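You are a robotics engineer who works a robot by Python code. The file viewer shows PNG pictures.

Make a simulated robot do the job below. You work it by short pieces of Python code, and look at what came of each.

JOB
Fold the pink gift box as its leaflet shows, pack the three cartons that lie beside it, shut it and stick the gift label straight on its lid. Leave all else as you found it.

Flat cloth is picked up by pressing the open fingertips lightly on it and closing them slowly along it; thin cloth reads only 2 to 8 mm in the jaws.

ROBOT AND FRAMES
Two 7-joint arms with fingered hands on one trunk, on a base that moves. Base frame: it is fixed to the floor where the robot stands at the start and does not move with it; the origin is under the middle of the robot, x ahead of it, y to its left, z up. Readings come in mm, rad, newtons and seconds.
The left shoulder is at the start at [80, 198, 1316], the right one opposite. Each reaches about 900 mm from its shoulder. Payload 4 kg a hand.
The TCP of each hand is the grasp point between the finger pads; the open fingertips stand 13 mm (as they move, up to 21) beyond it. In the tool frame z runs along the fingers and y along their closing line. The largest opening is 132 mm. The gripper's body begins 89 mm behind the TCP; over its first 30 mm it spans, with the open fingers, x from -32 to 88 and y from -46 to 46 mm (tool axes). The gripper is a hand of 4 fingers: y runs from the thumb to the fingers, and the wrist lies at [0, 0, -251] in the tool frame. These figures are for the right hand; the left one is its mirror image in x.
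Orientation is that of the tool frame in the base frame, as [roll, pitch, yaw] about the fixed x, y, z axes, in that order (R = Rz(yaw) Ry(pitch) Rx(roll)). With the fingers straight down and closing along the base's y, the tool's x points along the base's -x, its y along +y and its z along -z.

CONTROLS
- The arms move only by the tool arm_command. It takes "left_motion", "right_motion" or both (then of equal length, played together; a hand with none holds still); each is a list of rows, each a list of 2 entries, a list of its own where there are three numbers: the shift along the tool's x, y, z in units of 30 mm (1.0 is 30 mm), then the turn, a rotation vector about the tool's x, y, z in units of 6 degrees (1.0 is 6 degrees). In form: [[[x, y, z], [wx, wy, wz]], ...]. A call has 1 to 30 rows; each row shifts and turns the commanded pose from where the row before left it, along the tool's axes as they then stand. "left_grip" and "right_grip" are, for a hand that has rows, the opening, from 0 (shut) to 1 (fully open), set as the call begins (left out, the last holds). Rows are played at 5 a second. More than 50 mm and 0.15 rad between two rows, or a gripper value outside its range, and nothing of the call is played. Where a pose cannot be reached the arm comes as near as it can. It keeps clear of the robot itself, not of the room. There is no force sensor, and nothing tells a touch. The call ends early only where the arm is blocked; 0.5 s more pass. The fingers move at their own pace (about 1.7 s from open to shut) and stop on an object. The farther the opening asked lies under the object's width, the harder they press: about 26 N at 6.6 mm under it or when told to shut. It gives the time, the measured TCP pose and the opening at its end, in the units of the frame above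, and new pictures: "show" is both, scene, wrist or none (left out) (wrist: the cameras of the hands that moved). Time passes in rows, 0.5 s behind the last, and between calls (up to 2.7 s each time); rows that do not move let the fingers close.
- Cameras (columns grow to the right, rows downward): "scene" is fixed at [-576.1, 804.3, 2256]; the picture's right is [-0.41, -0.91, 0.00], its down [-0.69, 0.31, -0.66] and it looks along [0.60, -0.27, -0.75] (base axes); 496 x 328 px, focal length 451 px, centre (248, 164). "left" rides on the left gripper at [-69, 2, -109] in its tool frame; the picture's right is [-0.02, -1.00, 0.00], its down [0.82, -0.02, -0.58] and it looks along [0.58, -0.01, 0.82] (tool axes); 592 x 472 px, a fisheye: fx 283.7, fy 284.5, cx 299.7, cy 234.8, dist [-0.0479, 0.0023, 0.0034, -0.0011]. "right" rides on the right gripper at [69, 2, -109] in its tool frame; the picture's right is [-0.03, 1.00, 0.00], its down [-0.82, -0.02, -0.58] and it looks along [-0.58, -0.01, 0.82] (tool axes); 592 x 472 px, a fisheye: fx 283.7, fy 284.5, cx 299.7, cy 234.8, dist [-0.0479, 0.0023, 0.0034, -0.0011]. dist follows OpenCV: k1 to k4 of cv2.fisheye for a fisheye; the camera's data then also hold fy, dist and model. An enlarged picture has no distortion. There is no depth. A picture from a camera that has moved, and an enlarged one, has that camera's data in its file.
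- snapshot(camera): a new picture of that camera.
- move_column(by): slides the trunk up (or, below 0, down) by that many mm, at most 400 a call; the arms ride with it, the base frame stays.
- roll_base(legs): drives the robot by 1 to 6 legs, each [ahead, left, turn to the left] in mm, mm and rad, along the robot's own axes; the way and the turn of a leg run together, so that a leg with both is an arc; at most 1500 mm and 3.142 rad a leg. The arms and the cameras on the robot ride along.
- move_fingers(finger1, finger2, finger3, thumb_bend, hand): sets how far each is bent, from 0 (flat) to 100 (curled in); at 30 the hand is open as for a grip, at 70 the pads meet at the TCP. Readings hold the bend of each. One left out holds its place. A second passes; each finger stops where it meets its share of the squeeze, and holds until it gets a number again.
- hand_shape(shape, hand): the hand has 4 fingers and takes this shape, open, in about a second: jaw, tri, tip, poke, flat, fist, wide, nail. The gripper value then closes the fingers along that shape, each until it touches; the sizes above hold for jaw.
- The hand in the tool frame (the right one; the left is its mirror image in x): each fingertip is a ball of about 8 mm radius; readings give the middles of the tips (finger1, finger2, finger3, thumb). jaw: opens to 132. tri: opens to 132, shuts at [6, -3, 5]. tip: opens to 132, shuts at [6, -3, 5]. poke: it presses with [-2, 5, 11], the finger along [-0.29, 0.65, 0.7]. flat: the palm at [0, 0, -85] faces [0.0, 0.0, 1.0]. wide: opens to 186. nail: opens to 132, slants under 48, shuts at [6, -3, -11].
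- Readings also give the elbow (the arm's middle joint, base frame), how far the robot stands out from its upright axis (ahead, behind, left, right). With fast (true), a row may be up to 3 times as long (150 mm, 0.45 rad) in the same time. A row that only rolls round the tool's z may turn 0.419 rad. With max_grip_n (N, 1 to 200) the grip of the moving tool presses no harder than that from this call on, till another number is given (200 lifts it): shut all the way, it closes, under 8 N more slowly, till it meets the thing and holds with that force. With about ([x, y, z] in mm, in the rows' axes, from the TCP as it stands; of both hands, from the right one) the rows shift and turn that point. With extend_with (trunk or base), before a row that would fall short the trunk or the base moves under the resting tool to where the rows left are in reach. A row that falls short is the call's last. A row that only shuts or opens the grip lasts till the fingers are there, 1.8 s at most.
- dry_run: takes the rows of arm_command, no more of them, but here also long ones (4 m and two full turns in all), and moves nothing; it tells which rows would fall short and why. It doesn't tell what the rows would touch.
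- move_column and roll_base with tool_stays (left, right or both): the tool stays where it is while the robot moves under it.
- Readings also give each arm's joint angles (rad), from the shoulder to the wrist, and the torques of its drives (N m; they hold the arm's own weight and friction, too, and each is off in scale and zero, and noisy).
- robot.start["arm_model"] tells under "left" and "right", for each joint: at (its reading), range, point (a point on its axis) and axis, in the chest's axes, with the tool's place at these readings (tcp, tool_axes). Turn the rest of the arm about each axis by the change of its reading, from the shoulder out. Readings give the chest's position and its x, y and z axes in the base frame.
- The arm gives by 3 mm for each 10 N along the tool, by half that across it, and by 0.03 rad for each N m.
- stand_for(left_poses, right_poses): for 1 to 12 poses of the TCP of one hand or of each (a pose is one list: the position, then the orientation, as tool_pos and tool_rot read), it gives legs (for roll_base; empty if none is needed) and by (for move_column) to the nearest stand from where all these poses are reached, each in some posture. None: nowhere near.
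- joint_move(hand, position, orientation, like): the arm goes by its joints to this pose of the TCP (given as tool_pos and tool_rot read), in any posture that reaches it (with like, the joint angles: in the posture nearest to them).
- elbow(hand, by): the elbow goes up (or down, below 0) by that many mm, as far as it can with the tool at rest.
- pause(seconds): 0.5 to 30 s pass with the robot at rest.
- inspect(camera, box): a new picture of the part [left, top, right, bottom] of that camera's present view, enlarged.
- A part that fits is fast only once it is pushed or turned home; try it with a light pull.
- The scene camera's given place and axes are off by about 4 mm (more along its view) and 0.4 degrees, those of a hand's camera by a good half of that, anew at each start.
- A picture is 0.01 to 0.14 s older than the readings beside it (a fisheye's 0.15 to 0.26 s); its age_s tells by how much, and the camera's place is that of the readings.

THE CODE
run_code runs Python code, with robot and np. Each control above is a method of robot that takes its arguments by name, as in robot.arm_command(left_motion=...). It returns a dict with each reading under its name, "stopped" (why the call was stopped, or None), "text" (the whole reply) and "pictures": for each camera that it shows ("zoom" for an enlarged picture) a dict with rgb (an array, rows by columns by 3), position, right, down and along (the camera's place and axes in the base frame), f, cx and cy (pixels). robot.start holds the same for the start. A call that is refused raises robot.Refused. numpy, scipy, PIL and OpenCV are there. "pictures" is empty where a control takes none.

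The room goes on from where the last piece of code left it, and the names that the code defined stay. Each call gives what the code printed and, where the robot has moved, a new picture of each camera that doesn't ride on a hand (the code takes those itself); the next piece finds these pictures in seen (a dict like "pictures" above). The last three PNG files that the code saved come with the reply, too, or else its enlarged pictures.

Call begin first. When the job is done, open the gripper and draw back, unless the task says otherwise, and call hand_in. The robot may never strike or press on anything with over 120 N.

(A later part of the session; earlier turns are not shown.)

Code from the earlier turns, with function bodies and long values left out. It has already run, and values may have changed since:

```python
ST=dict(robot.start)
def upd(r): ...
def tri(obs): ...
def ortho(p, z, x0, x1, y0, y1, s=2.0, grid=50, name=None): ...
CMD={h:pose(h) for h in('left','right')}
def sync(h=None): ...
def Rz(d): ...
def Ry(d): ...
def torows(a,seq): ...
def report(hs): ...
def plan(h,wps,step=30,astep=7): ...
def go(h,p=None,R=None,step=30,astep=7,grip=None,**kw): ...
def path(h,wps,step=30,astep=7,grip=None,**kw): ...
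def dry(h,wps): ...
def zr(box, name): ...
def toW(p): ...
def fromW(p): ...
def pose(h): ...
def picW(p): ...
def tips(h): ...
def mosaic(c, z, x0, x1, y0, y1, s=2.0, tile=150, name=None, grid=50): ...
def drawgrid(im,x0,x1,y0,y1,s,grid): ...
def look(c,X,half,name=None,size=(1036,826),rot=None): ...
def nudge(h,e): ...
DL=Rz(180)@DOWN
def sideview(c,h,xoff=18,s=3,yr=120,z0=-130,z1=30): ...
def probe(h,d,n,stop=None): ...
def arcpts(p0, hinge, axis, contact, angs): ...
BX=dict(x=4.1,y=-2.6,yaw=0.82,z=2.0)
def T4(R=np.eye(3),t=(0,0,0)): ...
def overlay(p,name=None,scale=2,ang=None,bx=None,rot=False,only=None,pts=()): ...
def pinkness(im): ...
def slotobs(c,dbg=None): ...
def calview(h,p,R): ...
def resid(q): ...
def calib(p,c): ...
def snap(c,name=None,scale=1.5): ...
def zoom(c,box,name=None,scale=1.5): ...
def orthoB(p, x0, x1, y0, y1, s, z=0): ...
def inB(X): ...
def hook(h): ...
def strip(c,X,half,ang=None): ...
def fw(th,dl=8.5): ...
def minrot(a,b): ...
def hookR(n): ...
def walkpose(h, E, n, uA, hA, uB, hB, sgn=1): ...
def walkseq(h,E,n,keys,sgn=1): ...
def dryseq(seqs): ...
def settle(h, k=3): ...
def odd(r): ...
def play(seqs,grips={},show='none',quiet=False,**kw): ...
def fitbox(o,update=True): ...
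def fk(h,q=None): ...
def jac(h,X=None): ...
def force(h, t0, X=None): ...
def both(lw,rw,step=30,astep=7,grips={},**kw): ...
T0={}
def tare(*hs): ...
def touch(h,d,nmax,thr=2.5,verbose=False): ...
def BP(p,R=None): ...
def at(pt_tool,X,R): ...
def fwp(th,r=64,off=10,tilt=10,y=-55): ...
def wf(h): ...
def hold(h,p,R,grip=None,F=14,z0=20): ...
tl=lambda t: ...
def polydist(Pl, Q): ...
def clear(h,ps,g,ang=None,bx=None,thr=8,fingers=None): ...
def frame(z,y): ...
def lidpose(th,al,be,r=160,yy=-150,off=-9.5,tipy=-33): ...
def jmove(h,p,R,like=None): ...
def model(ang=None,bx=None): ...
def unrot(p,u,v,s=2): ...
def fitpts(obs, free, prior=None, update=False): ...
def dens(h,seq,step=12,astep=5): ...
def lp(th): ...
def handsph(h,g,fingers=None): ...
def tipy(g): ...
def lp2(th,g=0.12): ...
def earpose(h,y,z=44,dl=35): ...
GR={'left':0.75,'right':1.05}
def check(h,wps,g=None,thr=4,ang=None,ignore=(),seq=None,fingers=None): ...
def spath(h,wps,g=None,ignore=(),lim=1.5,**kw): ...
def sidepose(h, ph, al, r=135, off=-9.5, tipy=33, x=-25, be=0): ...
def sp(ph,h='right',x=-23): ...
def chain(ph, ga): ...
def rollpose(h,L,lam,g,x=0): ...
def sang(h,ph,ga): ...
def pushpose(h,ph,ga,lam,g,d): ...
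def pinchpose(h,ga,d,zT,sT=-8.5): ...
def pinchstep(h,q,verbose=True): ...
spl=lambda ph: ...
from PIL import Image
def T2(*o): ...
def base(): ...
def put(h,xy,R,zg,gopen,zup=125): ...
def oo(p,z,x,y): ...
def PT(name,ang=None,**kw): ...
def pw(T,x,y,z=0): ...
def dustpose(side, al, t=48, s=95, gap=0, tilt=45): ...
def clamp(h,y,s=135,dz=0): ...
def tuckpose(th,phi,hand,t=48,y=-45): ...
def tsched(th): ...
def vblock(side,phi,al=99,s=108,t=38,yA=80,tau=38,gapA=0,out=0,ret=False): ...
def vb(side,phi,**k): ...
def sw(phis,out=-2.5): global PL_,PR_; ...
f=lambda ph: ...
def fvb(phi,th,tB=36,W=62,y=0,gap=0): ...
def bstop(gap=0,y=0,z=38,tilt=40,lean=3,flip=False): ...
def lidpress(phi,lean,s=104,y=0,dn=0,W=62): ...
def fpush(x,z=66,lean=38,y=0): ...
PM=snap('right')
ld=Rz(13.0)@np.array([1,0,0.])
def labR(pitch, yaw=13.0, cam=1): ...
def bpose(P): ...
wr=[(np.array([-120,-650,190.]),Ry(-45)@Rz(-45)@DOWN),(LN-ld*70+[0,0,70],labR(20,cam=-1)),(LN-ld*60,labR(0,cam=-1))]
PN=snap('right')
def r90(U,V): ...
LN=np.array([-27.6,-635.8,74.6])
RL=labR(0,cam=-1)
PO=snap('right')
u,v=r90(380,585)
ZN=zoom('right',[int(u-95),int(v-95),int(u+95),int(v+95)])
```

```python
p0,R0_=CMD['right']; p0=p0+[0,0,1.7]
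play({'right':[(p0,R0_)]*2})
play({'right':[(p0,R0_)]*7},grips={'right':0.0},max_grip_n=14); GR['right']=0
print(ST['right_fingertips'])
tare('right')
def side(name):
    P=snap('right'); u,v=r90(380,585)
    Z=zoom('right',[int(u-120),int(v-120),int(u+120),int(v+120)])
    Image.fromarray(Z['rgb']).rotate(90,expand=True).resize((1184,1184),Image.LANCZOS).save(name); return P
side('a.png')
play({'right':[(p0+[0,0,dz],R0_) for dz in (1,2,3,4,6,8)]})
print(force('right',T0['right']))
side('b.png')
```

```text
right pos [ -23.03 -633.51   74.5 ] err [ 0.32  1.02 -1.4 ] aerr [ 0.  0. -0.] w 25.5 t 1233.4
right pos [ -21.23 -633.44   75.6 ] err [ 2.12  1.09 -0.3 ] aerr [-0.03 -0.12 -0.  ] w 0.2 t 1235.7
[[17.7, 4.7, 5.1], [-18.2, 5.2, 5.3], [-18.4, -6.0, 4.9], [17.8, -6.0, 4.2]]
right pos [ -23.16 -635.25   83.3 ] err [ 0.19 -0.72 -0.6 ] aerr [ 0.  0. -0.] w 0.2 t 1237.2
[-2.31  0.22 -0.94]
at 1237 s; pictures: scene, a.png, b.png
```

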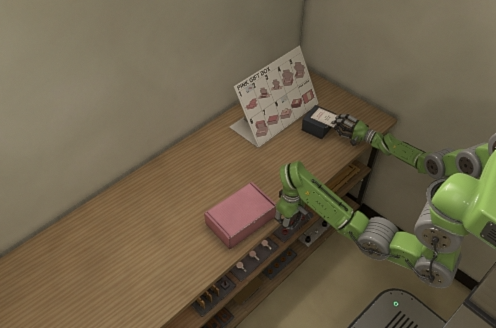

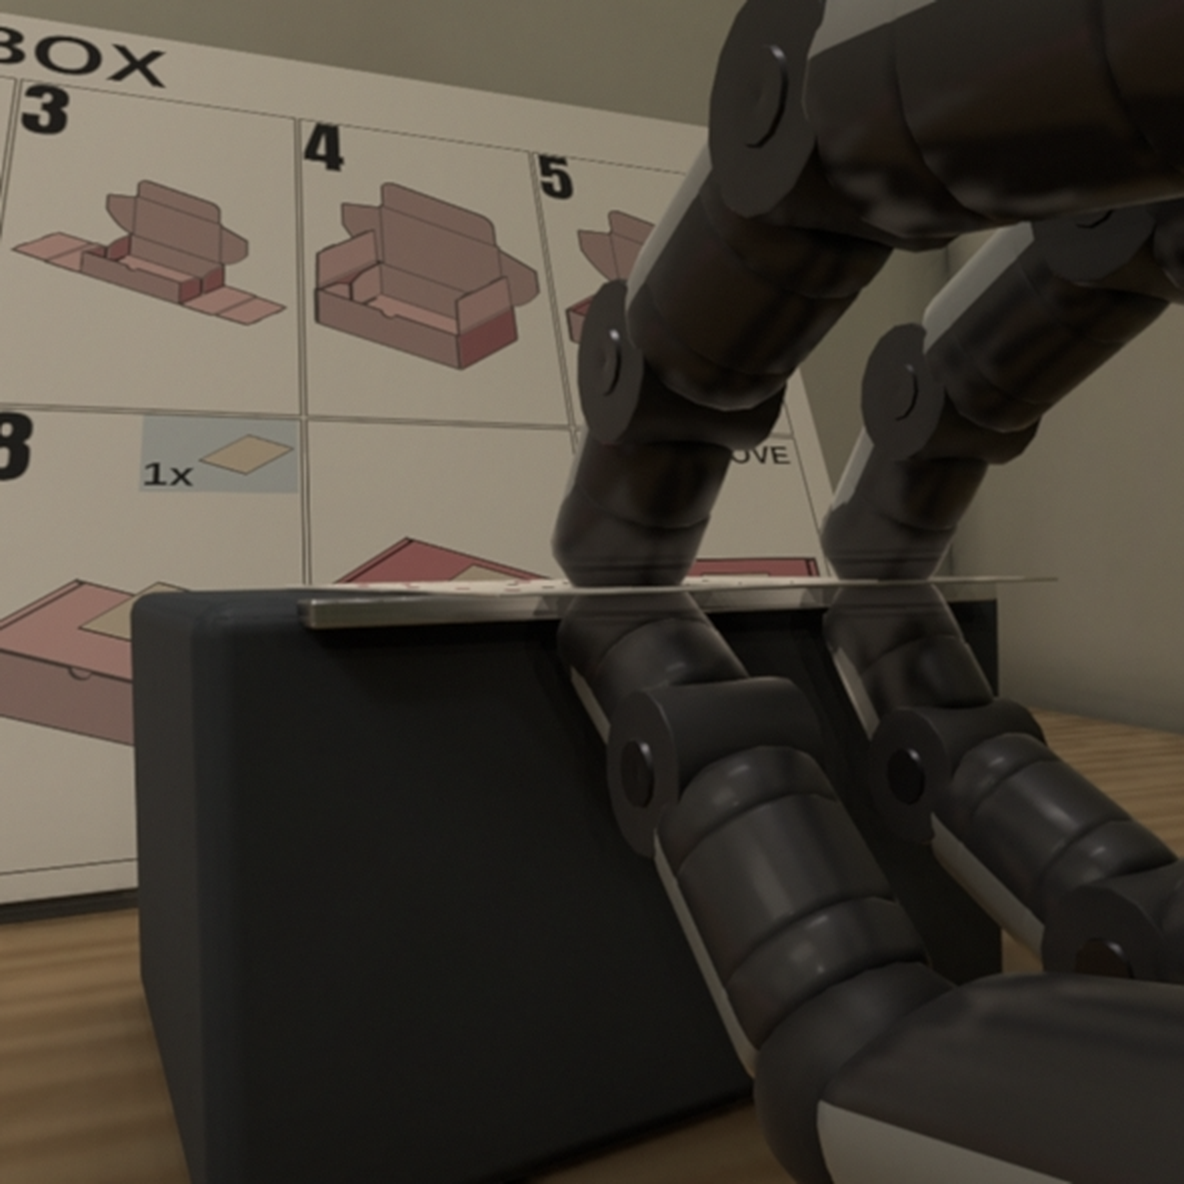

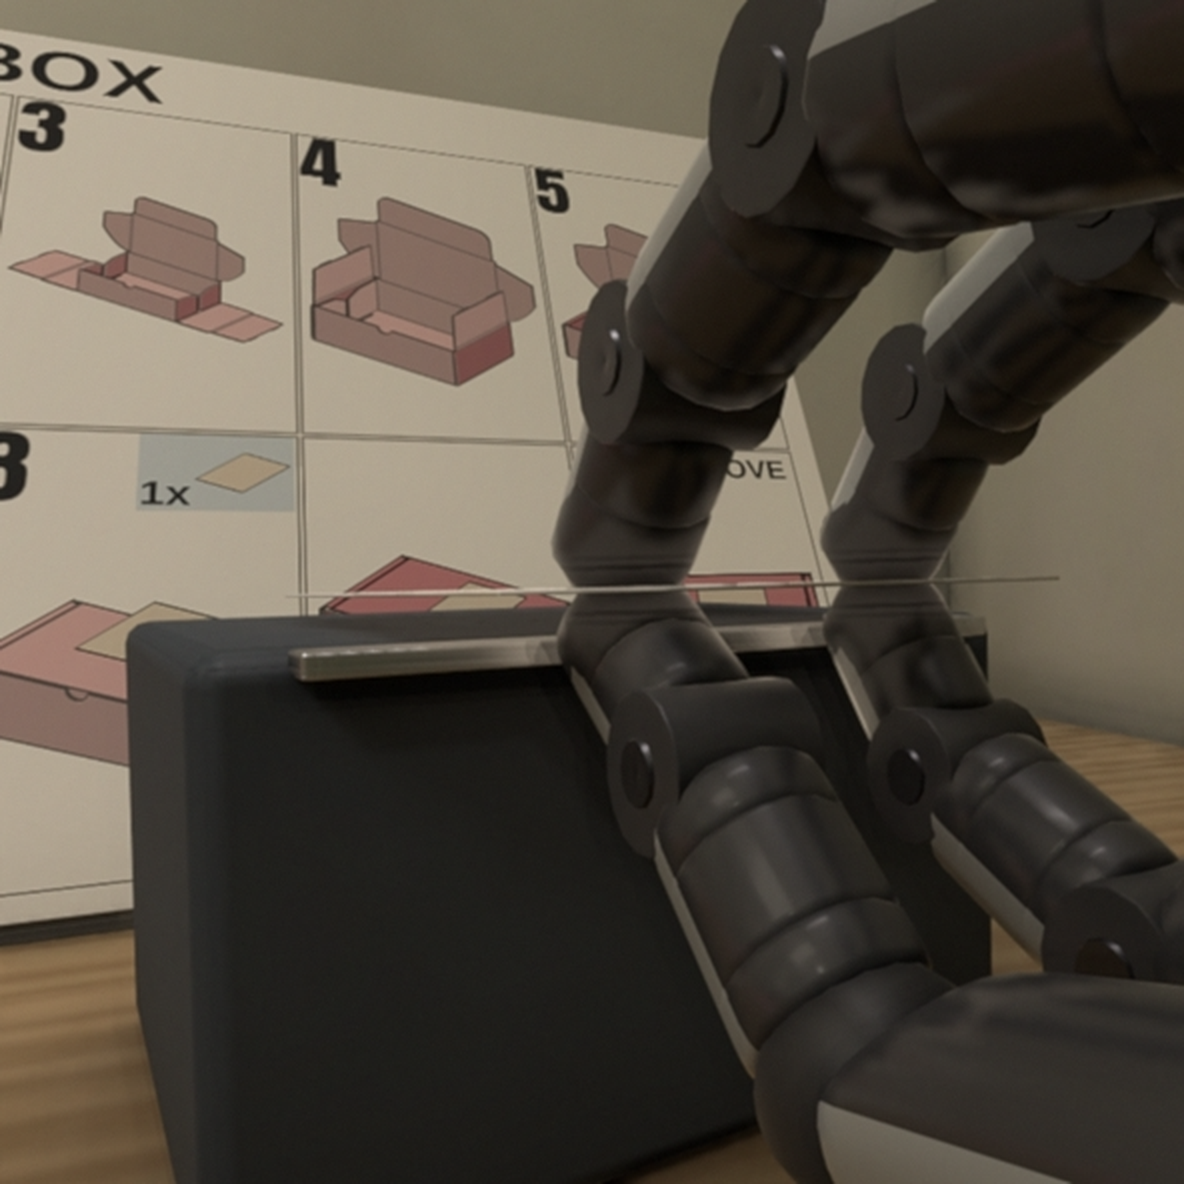

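```python
p0,R0_=CMD['right']
wr=[(p0-ld*25+[0,0,25],R0_),(np.array([-110,-620,165.]),labR(12,0,cam=-1))]
print(dry('right',wr)[:200])
path('right',wr,step=15,astep=4)
r=upd(robot.roll_base(legs=[[0,225,0]])); print(r['stopped'],base()); sync(); report(['left','right'])
print(ST['right_joint angles'])
side('a.png')
```

```text
every row is in reach
right fingertips at the last pose, as now bent (base frame): [[498.0, -155.0, 968.0], [508.0, -190.0, 968.0], [506.0, -190.0, 957.0], [495.0, -156.0, 957.0]]
right pos [-108.55 -619.23  162.2 ] err [ 1.45  0.77 -2.8 ] aerr [ 0.17 -0.13  0.36] w 0.2 t 1239.6
None (array([-795.3, -128.4]), np.float64(0.29))
left pos [-298.01  179.13  170.9 ] err [0. 0. 0.] aerr [0. 0. 0.] w 0.0 t 1241.9
right pos [-111.06 -397.25  163.7 ] err [0. 0. 0.] aerr [0. 0. 0.] w 0.2 t 1241.9
[0.223, -0.473, 1.114, 0.925, 0.925, -0.346, -0.771]
at 1242 s; pictures: scene, a.png
```

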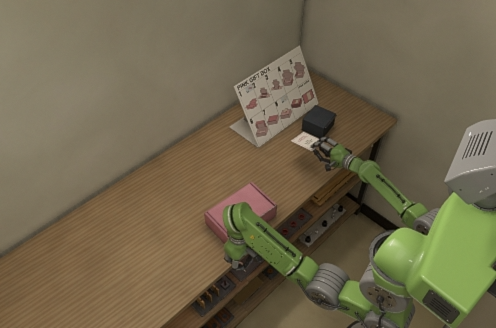

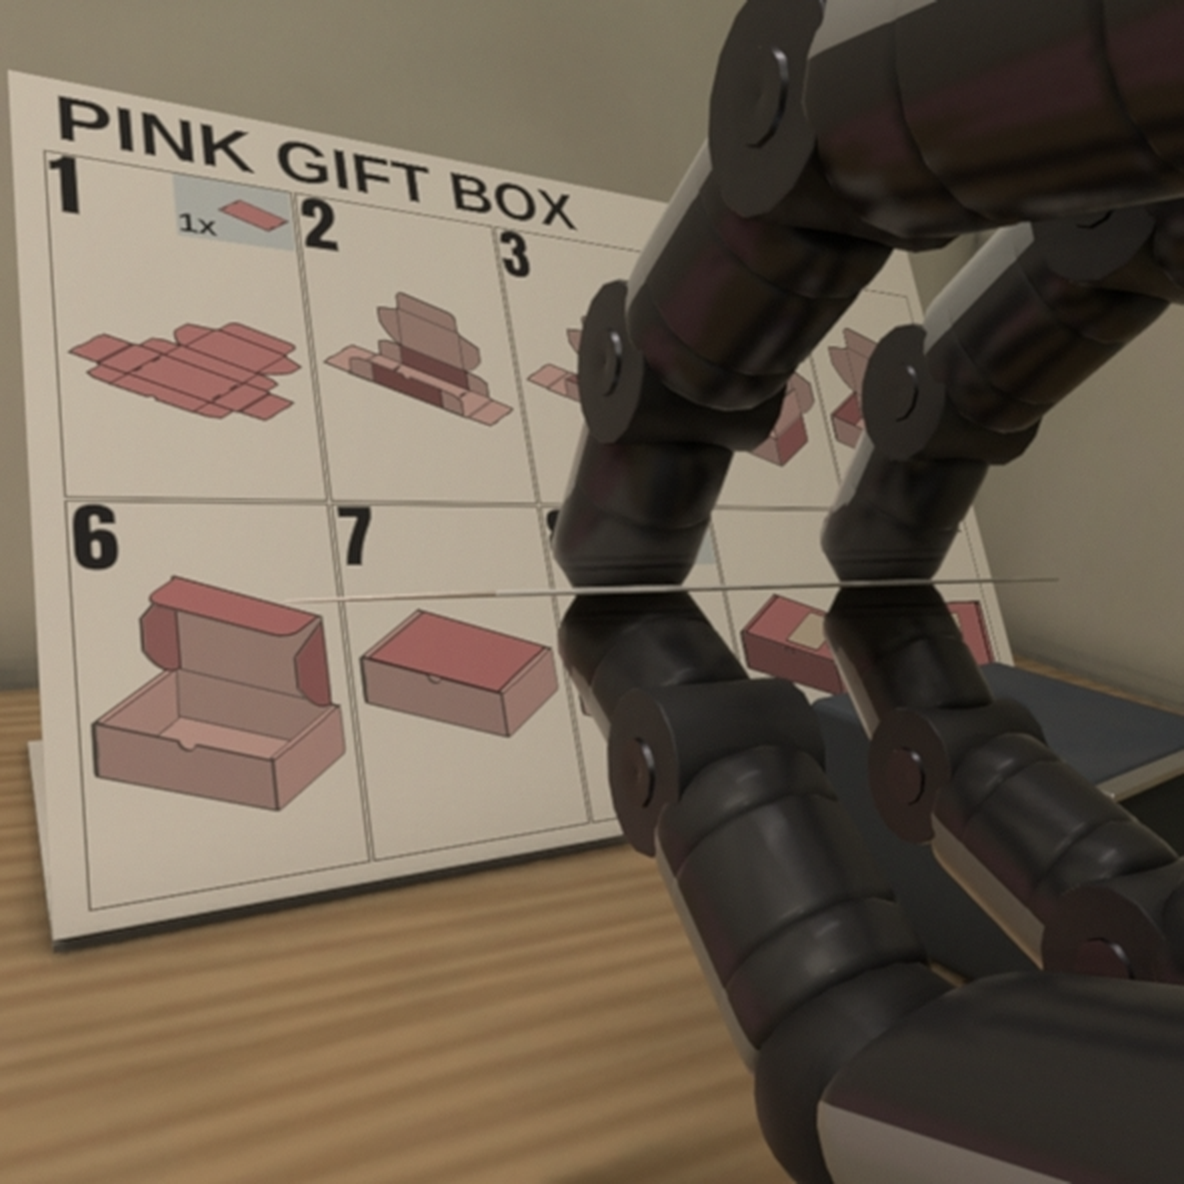

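```python
LT=dict(far=np.array([-0.9,0,108.2]),dyaw=0.0)
def labelpose(pitch,h,dx=0,dy=0):
    R=labR(pitch,BX['yaw']-LT['dyaw'],cam=-1)
    X=inB(np.array([57.5+dx,-20.1+dy,76.7+h]))
    return (X-R@LT['far'],R)
print(inB(np.array([57.5,-20.1,76.7])),pw(PT('lid'),17,-20,-2))
for pitch in (18,20,22,25,28):
    P=labelpose(pitch,0); print(pitch,np.round(P[0]),clear('right',P,0,thr=15),clear('right',P,0.12,thr=15).get('lid'))
wr=[(np.array([-125,-250,175.]),labR(20,5,cam=-1)),labelpose(24,50)]
print(check('right',wr,thr=15),dry('right',wr+[labelpose(24,0)])[:300])
PLh=BP(np.array([56.5+18,-20.1,130.]),DL)
r=robot.stand_for(right_poses=[[float(x) for x in bpose(P)] for P in [labelpose(24,0),(labelpose(24,0)[0]+[-50,0,-10],labelpose(24,0)[1])]],left_poses=[[float(x) for x in bpose(P)] for P in [PLh,(PLh[0]-[0,0,42],PLh[1])]]); print(r['text'][:200])
```

```text
[-34.44 -32.49  78.7 ] [-35.36 -32.36  78.51]
18 [-137.  -28.  112.] {'F': (3.1, 'f3.mid'), 'lid': (9.3, 'th.mid'), 'T': (9.3, 'f3.mid')} (4.0, 'th.mid')
20 [-136.  -28.  116.] {'F': (7.7, 'f3.mid'), 'lid': (13.8, 'th.mid'), 'T': (13.8, 'th.mid')} (8.4, 'f3.mid')
22 [-135.  -28.  119.] {'F': (12.2, 'f3.mid')} (12.7, 'th.mid')
25 [-132.  -28.  124.] {} None
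28 [-130.  -28.  129.] {} None
{} every row is in reach
right fingertips at the last pose, as now bent (base frame): [[301.0, 403.0, 926.0], [310.0, 368.0, 926.0], [306.0, 367.0, 916.0], [296.0, 402.0, 916.0]]
legs: [[225.0, 0.0, 0.0]]
by: 0.0
at 1242 s; pictures: scene
```

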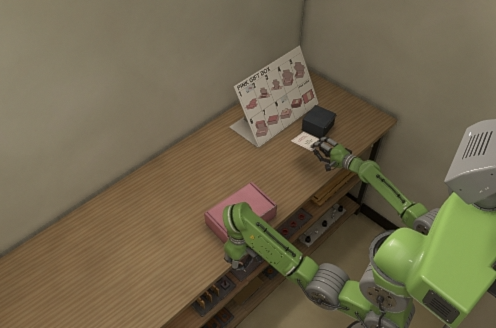

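```python
wr=[(np.array([-125,-250,175.]),labR(20,5,cam=-1)),labelpose(22,50)]
path('right',wr,step=20,astep=4)
print(ST['right_joint angles'],toW(np.array(ST['right_elbow'])))
r=upd(robot.roll_base(legs=[[125,0,0]],tool_stays='right')); print(r['stopped'],base(),ST['chest position']); report(['left','right']); sync()
print(ST['right_joint angles'],toW(np.array(ST['right_elbow'])))
def lhold(h,x=56.0,y=-20.1,lean=0):
    R=Ry(-lean)@DL
    return BP(np.array([x,y,76.7+8.6+1.5+h])-R@np.array([-18,0,5.]),R)
wl=[(np.array([-80,180,200.]),DL),(np.array([-10,100,195.]),DL),lhold(100),lhold(0)]
print(dry('left',wl)[:300]); P=labelpose(22,0); print(dry('right',[P,(P[0]+[-50,0,-5],P[1])])[:300])
```

```text
right pos [-134.23  -27.11  170.7 ] err [0.43 0.99 1.47] aerr [ 0.05 -0.1  -0.16] w 0.2 t 1246.4
[-0.723, -0.084, 1.101, 0.618, -0.728, -1.021, 1.407] [-596.64 -227.15  282.2 ]
None (array([-666.8, -125.4]), np.float64(0.52)) [-179.2, 134.6, 1305.3]
left pos [-177.04  177.79  170.5 ] err [120.98  -1.34  -0.4 ] aerr [0.07 0.   0.06] w 0.0 t 1249.3
right pos [-136.75  -26.11  170.2 ] err [-2.09  1.98  0.97] aerr [ 0.23 -0.05  0.01] w 0.2 t 1249.3
[-0.944, -0.497, 1.272, 0.918, -0.705, -1.286, 1.569] [-552.47 -270.97  264.4 ]
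every row is in reach
left fingertips at the last pose, as now bent (base frame): [[395.0, 405.0, 889.0], [430.0, 414.0, 890.0], [428.0, 423.0, 889.0], [392.0, 413.0, 890.0]]
every row is in reach
right fingertips at the last pose, as now bent (base frame): [[251.0, 386.0, 917.0], [260.0, 351.0, 917.0], [256.0, 350.0, 907.0], [247.0, 385.0, 907.0]]
at 1249 s; pictures: scene
```

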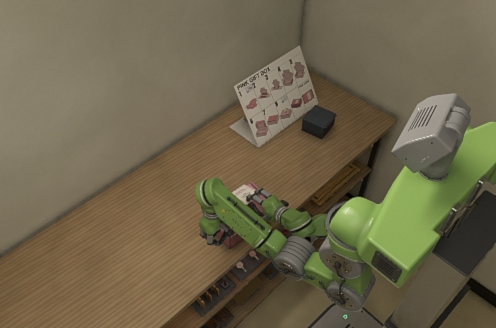

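```python
go('right',*labelpose(22,15),step=10); settle('right')
wl=[(np.array([-80,180,190.]),DL),(np.array([-10,100,185.]),DL),lhold(75)]
path('left',wl,grip=0.3,step=25,max_grip_n=200); GR['left']=0.3; settle('left')
PP=snap('left'); Image.fromarray(PP['rgb']).rotate(180).resize((1184,944)).save('a.png')
ortho(PP,78,-190,10,-145,130,s=4.5,grid=20,name='b.png')
side('c.png')
```

```text
right pos [-136.66  -30.86  134.9 ] err [-1.99 -2.76  0.67] aerr [ 0.22 -0.17 -0.11] w 0.2 t 1251.2
left pos [-16.65 -32.94 169.6 ] err [1.3  0.13 0.8 ] aerr [0.05 0.34 0.23] w 39.5 t 1256.7
at 1259 s; pictures: scene, a.png, b.png, c.png
```

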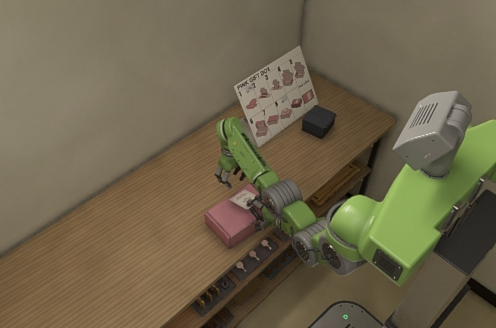

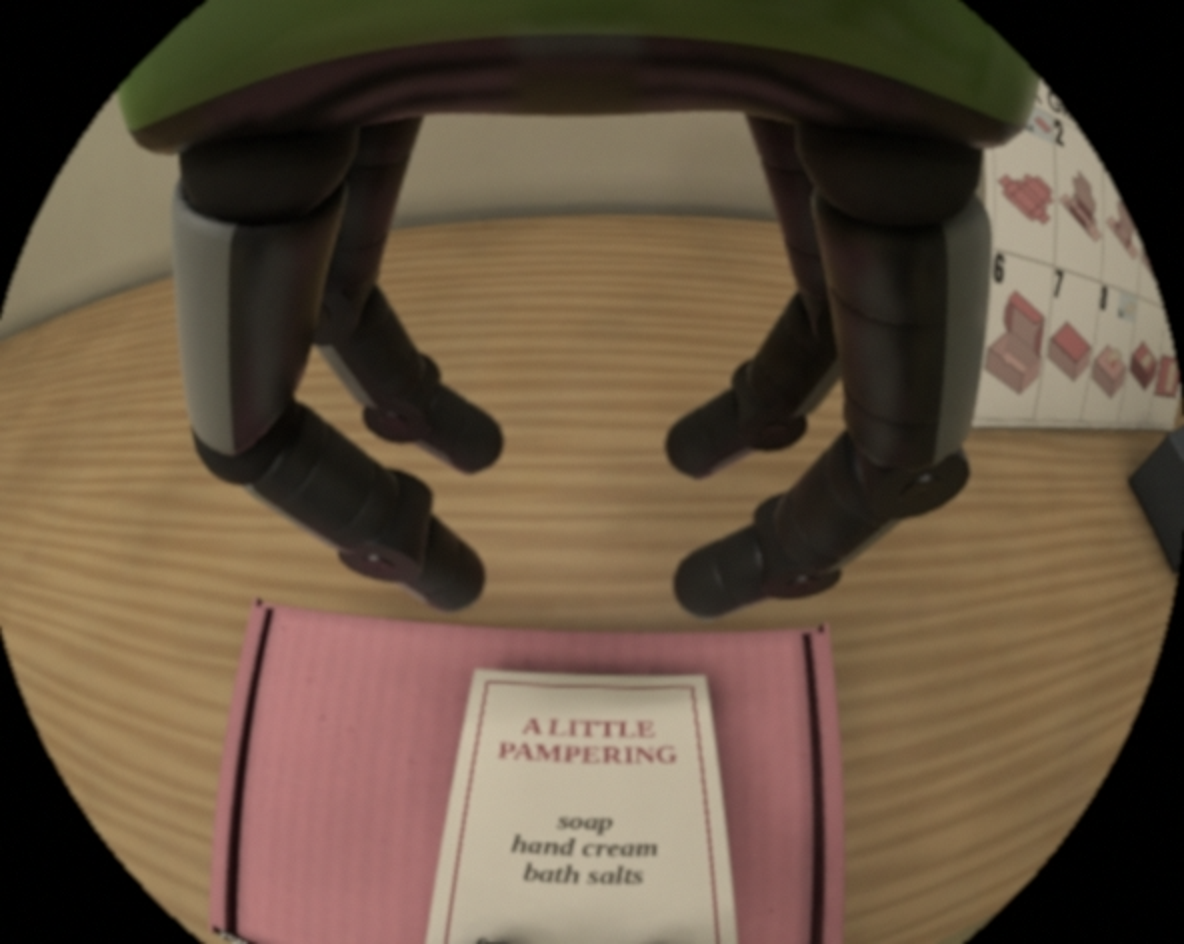

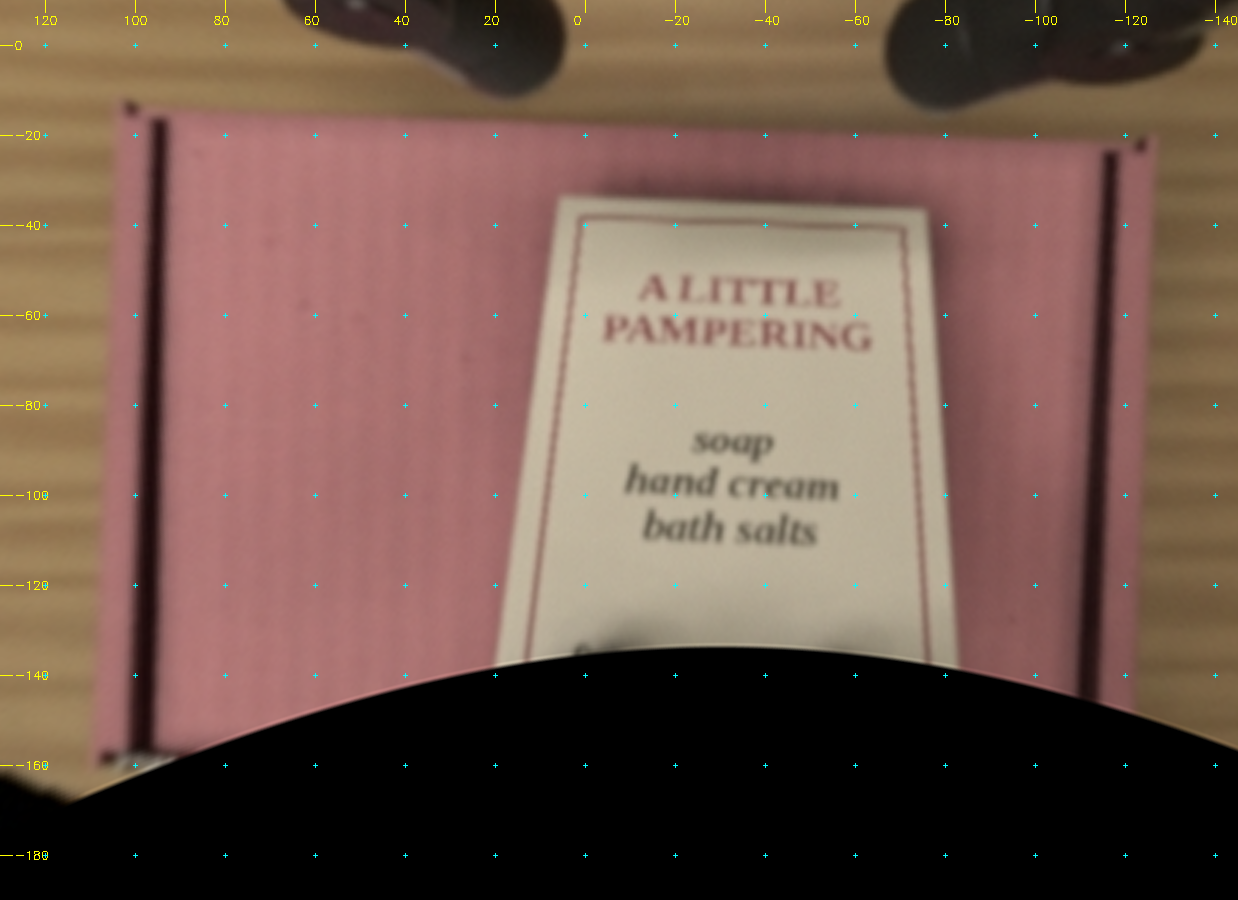

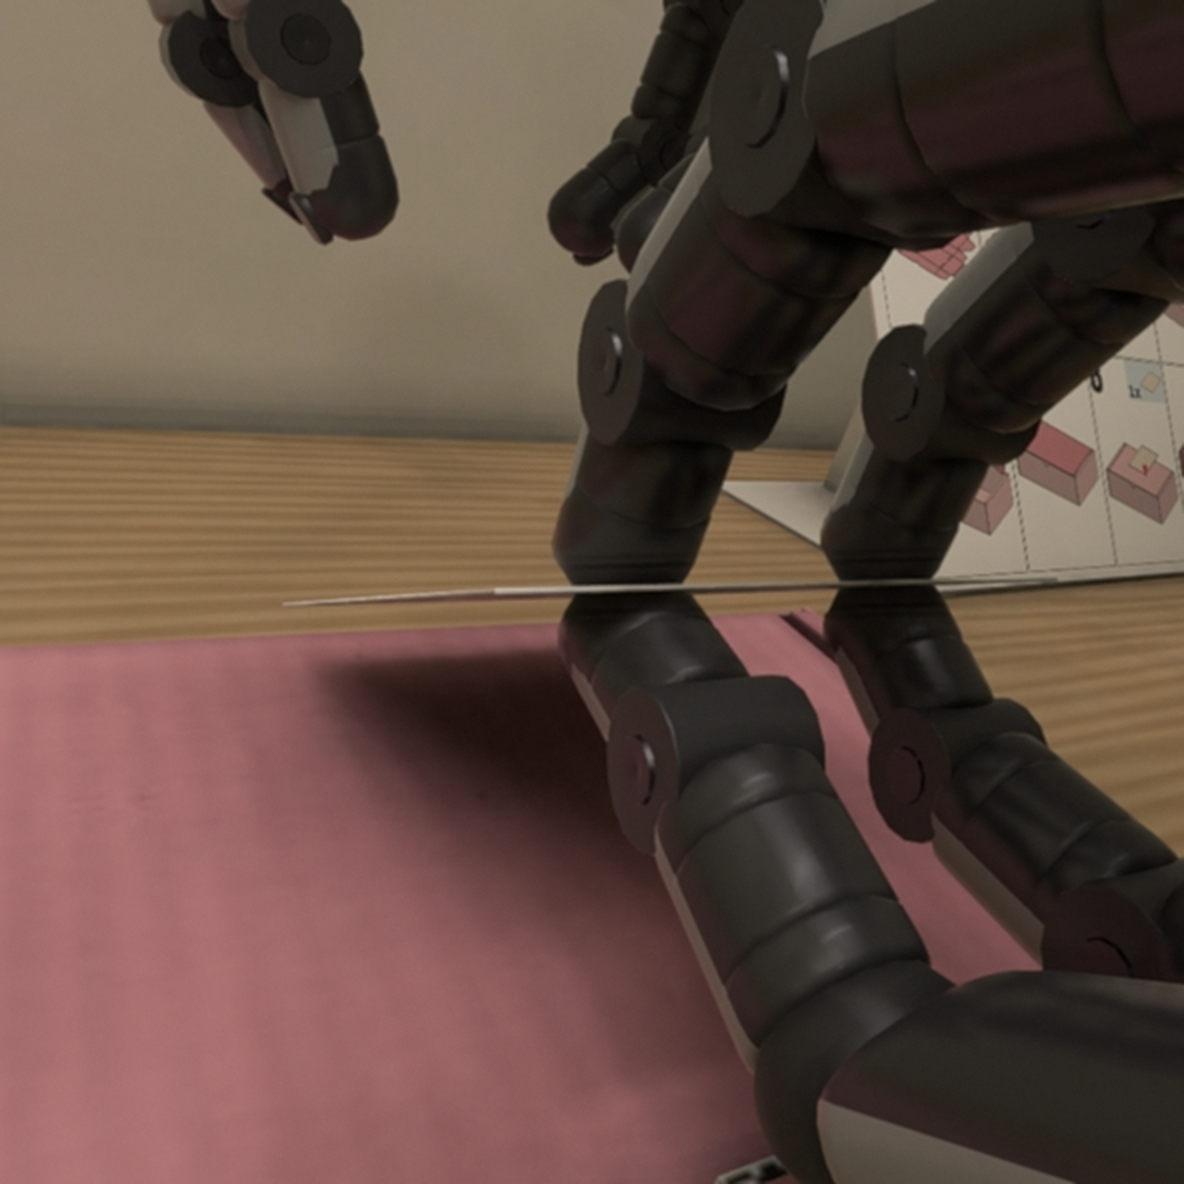

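```python
LT['far']=np.array([-0.9,0,108.2]); DX,DY=3.5,4.0
go('right',*labelpose(22,5,DX,DY),step=4); settle('right'); report(['right'])
PP=snap('left')
ZP=zoom('left',[int(x) for x in (unrot(PP,870,900)+unrot(PP,210,480))]) if False else None
ortho(PP,79,-150,0,-135,115,s=5,grid=10,name='b.png')
side('c.png')
```

```text
right pos [-131.04  -25.27  125.2 ] err [-0.02 -1.06  0.97] aerr [-0.22  0.19 -0.05] w 0.2 t 1260.1
right pos [-129.61  -24.36  125.4 ] err [0.36 0.13 0.33] aerr [-0.04  0.   -0.  ] w 0.2 t 1262.2
at 1262 s; pictures: scene, b.png, c.png
```

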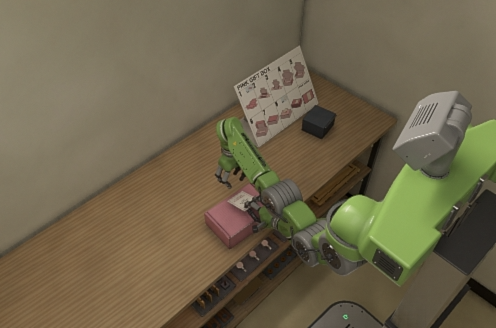

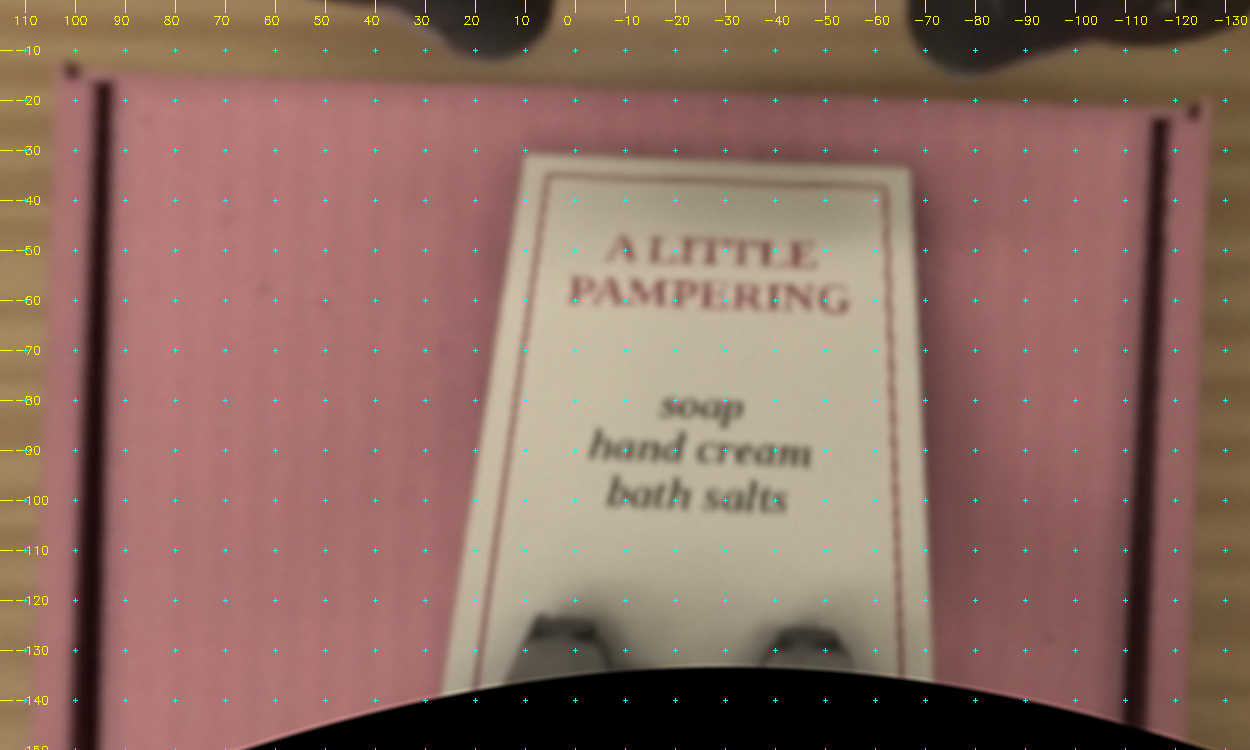

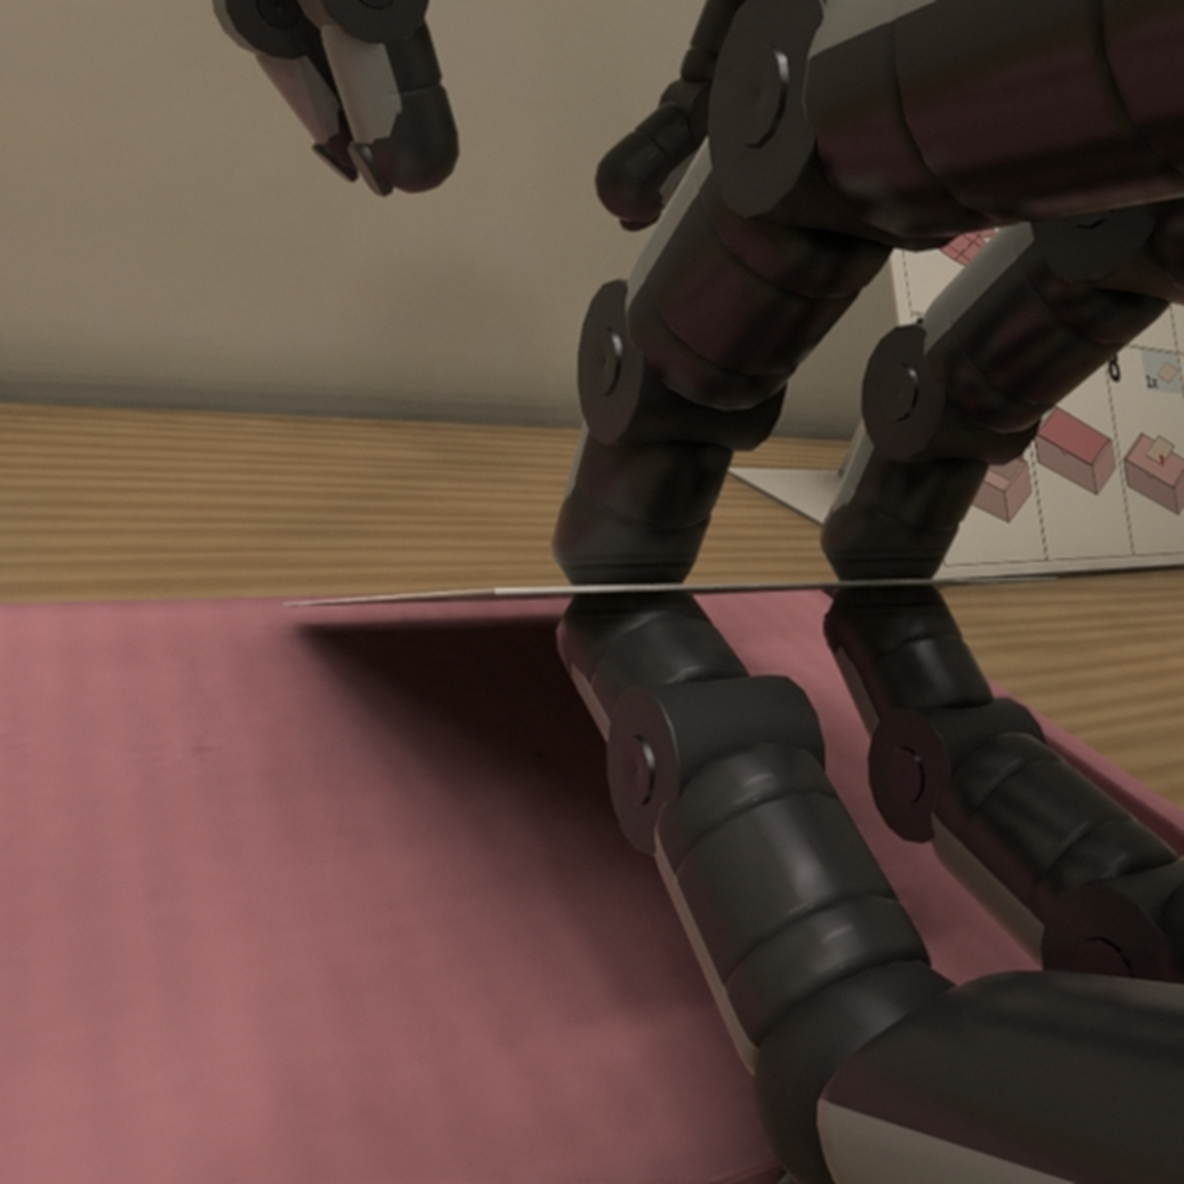

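```python
p0,R0_=CMD['right']
p1=p0+[-1.7,-1.9,0]
play({'right':[(p1,R0_)]*2+[(p1-[0,0,dz],R0_) for dz in (1.5,3,4.5)]})
PP=snap('left')
ortho(PP,79,-150,0,-135,115,s=5,grid=10,name='b.png')
side('c.png')
```

```text
right pos [-130.98  -26.76  120.1 ] err [ 0.68 -0.37 -0.47] aerr [-0.04  0.   -0.  ] w 0.2 t 1263.5
at 1264 s; pictures: scene, b.png, c.png
```

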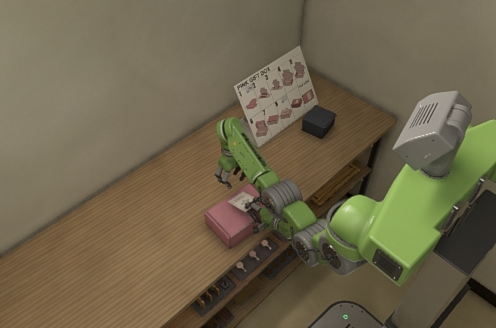

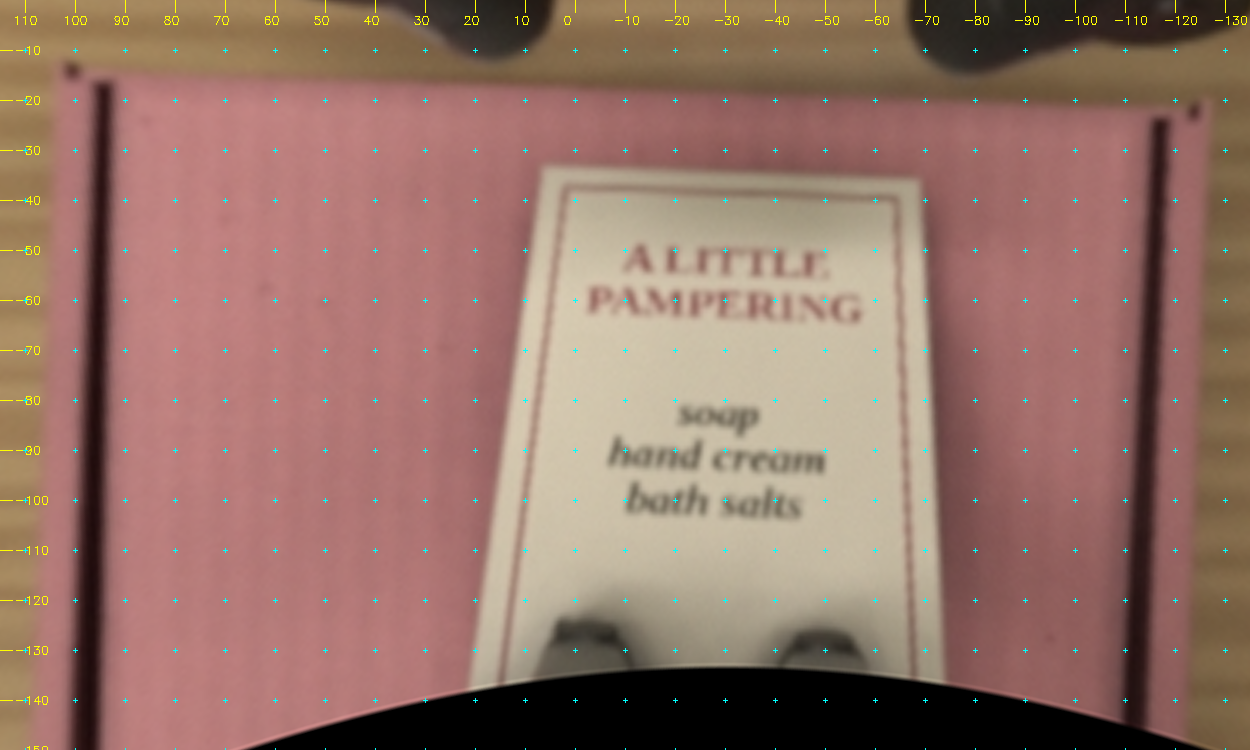

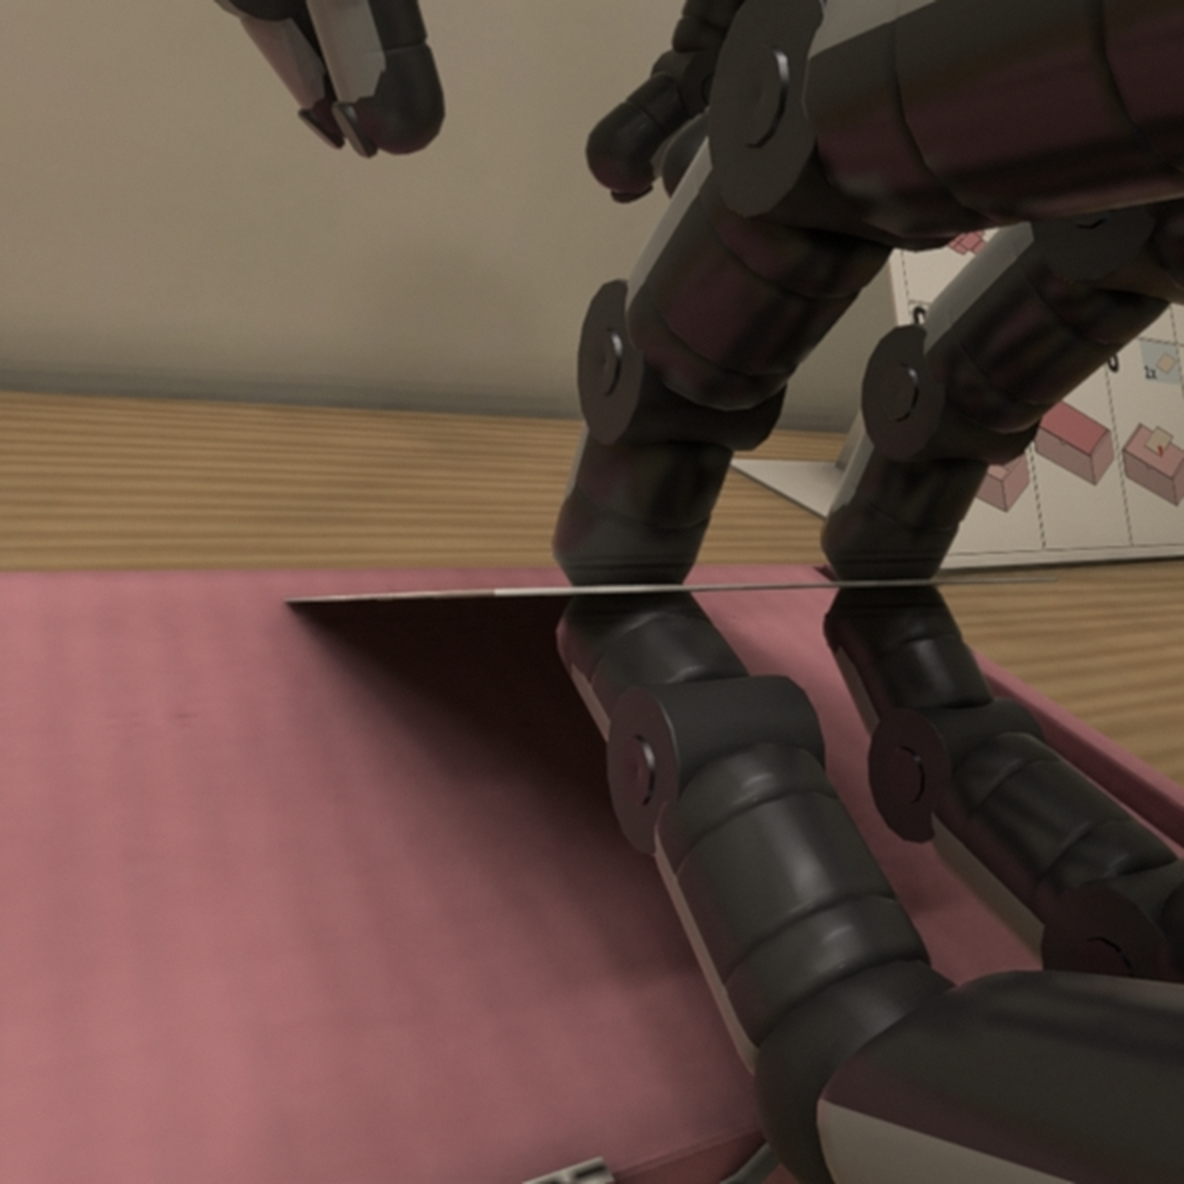

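```python
RLh=Rz(-2)@DL
def lp_(x,y,z): return (np.array([x,y,z])-RLh@np.array([-18,0,5.]),RLh)
go('left',*lp_(-40,-31.3,105),step=15,grip=0.25); GR['left']=0.25; settle('left')
go('left',*lp_(-40,-31.3,94),step=5)
tare('left')
touch('left',np.array([0,0,-1.]),14,thr=3.5,verbose=True)
print(tips('left'))
PP=snap('left'); Image.fromarray(PP['rgb']).rotate(180).resize((1184,944)).save('a.png')
side('c.png')
```

```text
left pos [-20.83 -30.9  107.5 ] err [ 1.18  1.03 -2.5 ] aerr [ 0.03 -0.23 -0.4 ] w 33.2 t 1264.9
left pos [-22.41 -32.61 100.8 ] err [-0.4  -0.68  1.8 ] aerr [-0.04 -0.11  0.06] w 33.2 t 1267.4
[-22.01 -31.93  98.  ] [-0.88 -0.22  1.3 ] [-0.9   0.06  0.69]
[-22.01 -31.93  97.  ] [-0.14  0.49  0.3 ] [0.62 0.02 0.49]
[-22.01 -31.93  96.  ] [-0.21 -0.74  1.5 ] [-0.9  -0.08  1.82]
[-22.01 -31.93  95.  ] [-0.39 -1.    2.3 ] [-0.53 -0.02  4.34]
left touch cmd [-22.01 -31.93  95.  ] pos [-22.41 -32.93  97.3 ] f [-0.53 -0.02  4.34]
[[-40.77 -55.62  91.68]
 [ -5.32 -57.62  92.55]
 [ -4.28  -9.23  92.72]
 [-41.05  -7.78  92.05]]
at 1270 s; pictures: scene, a.png, c.png
```

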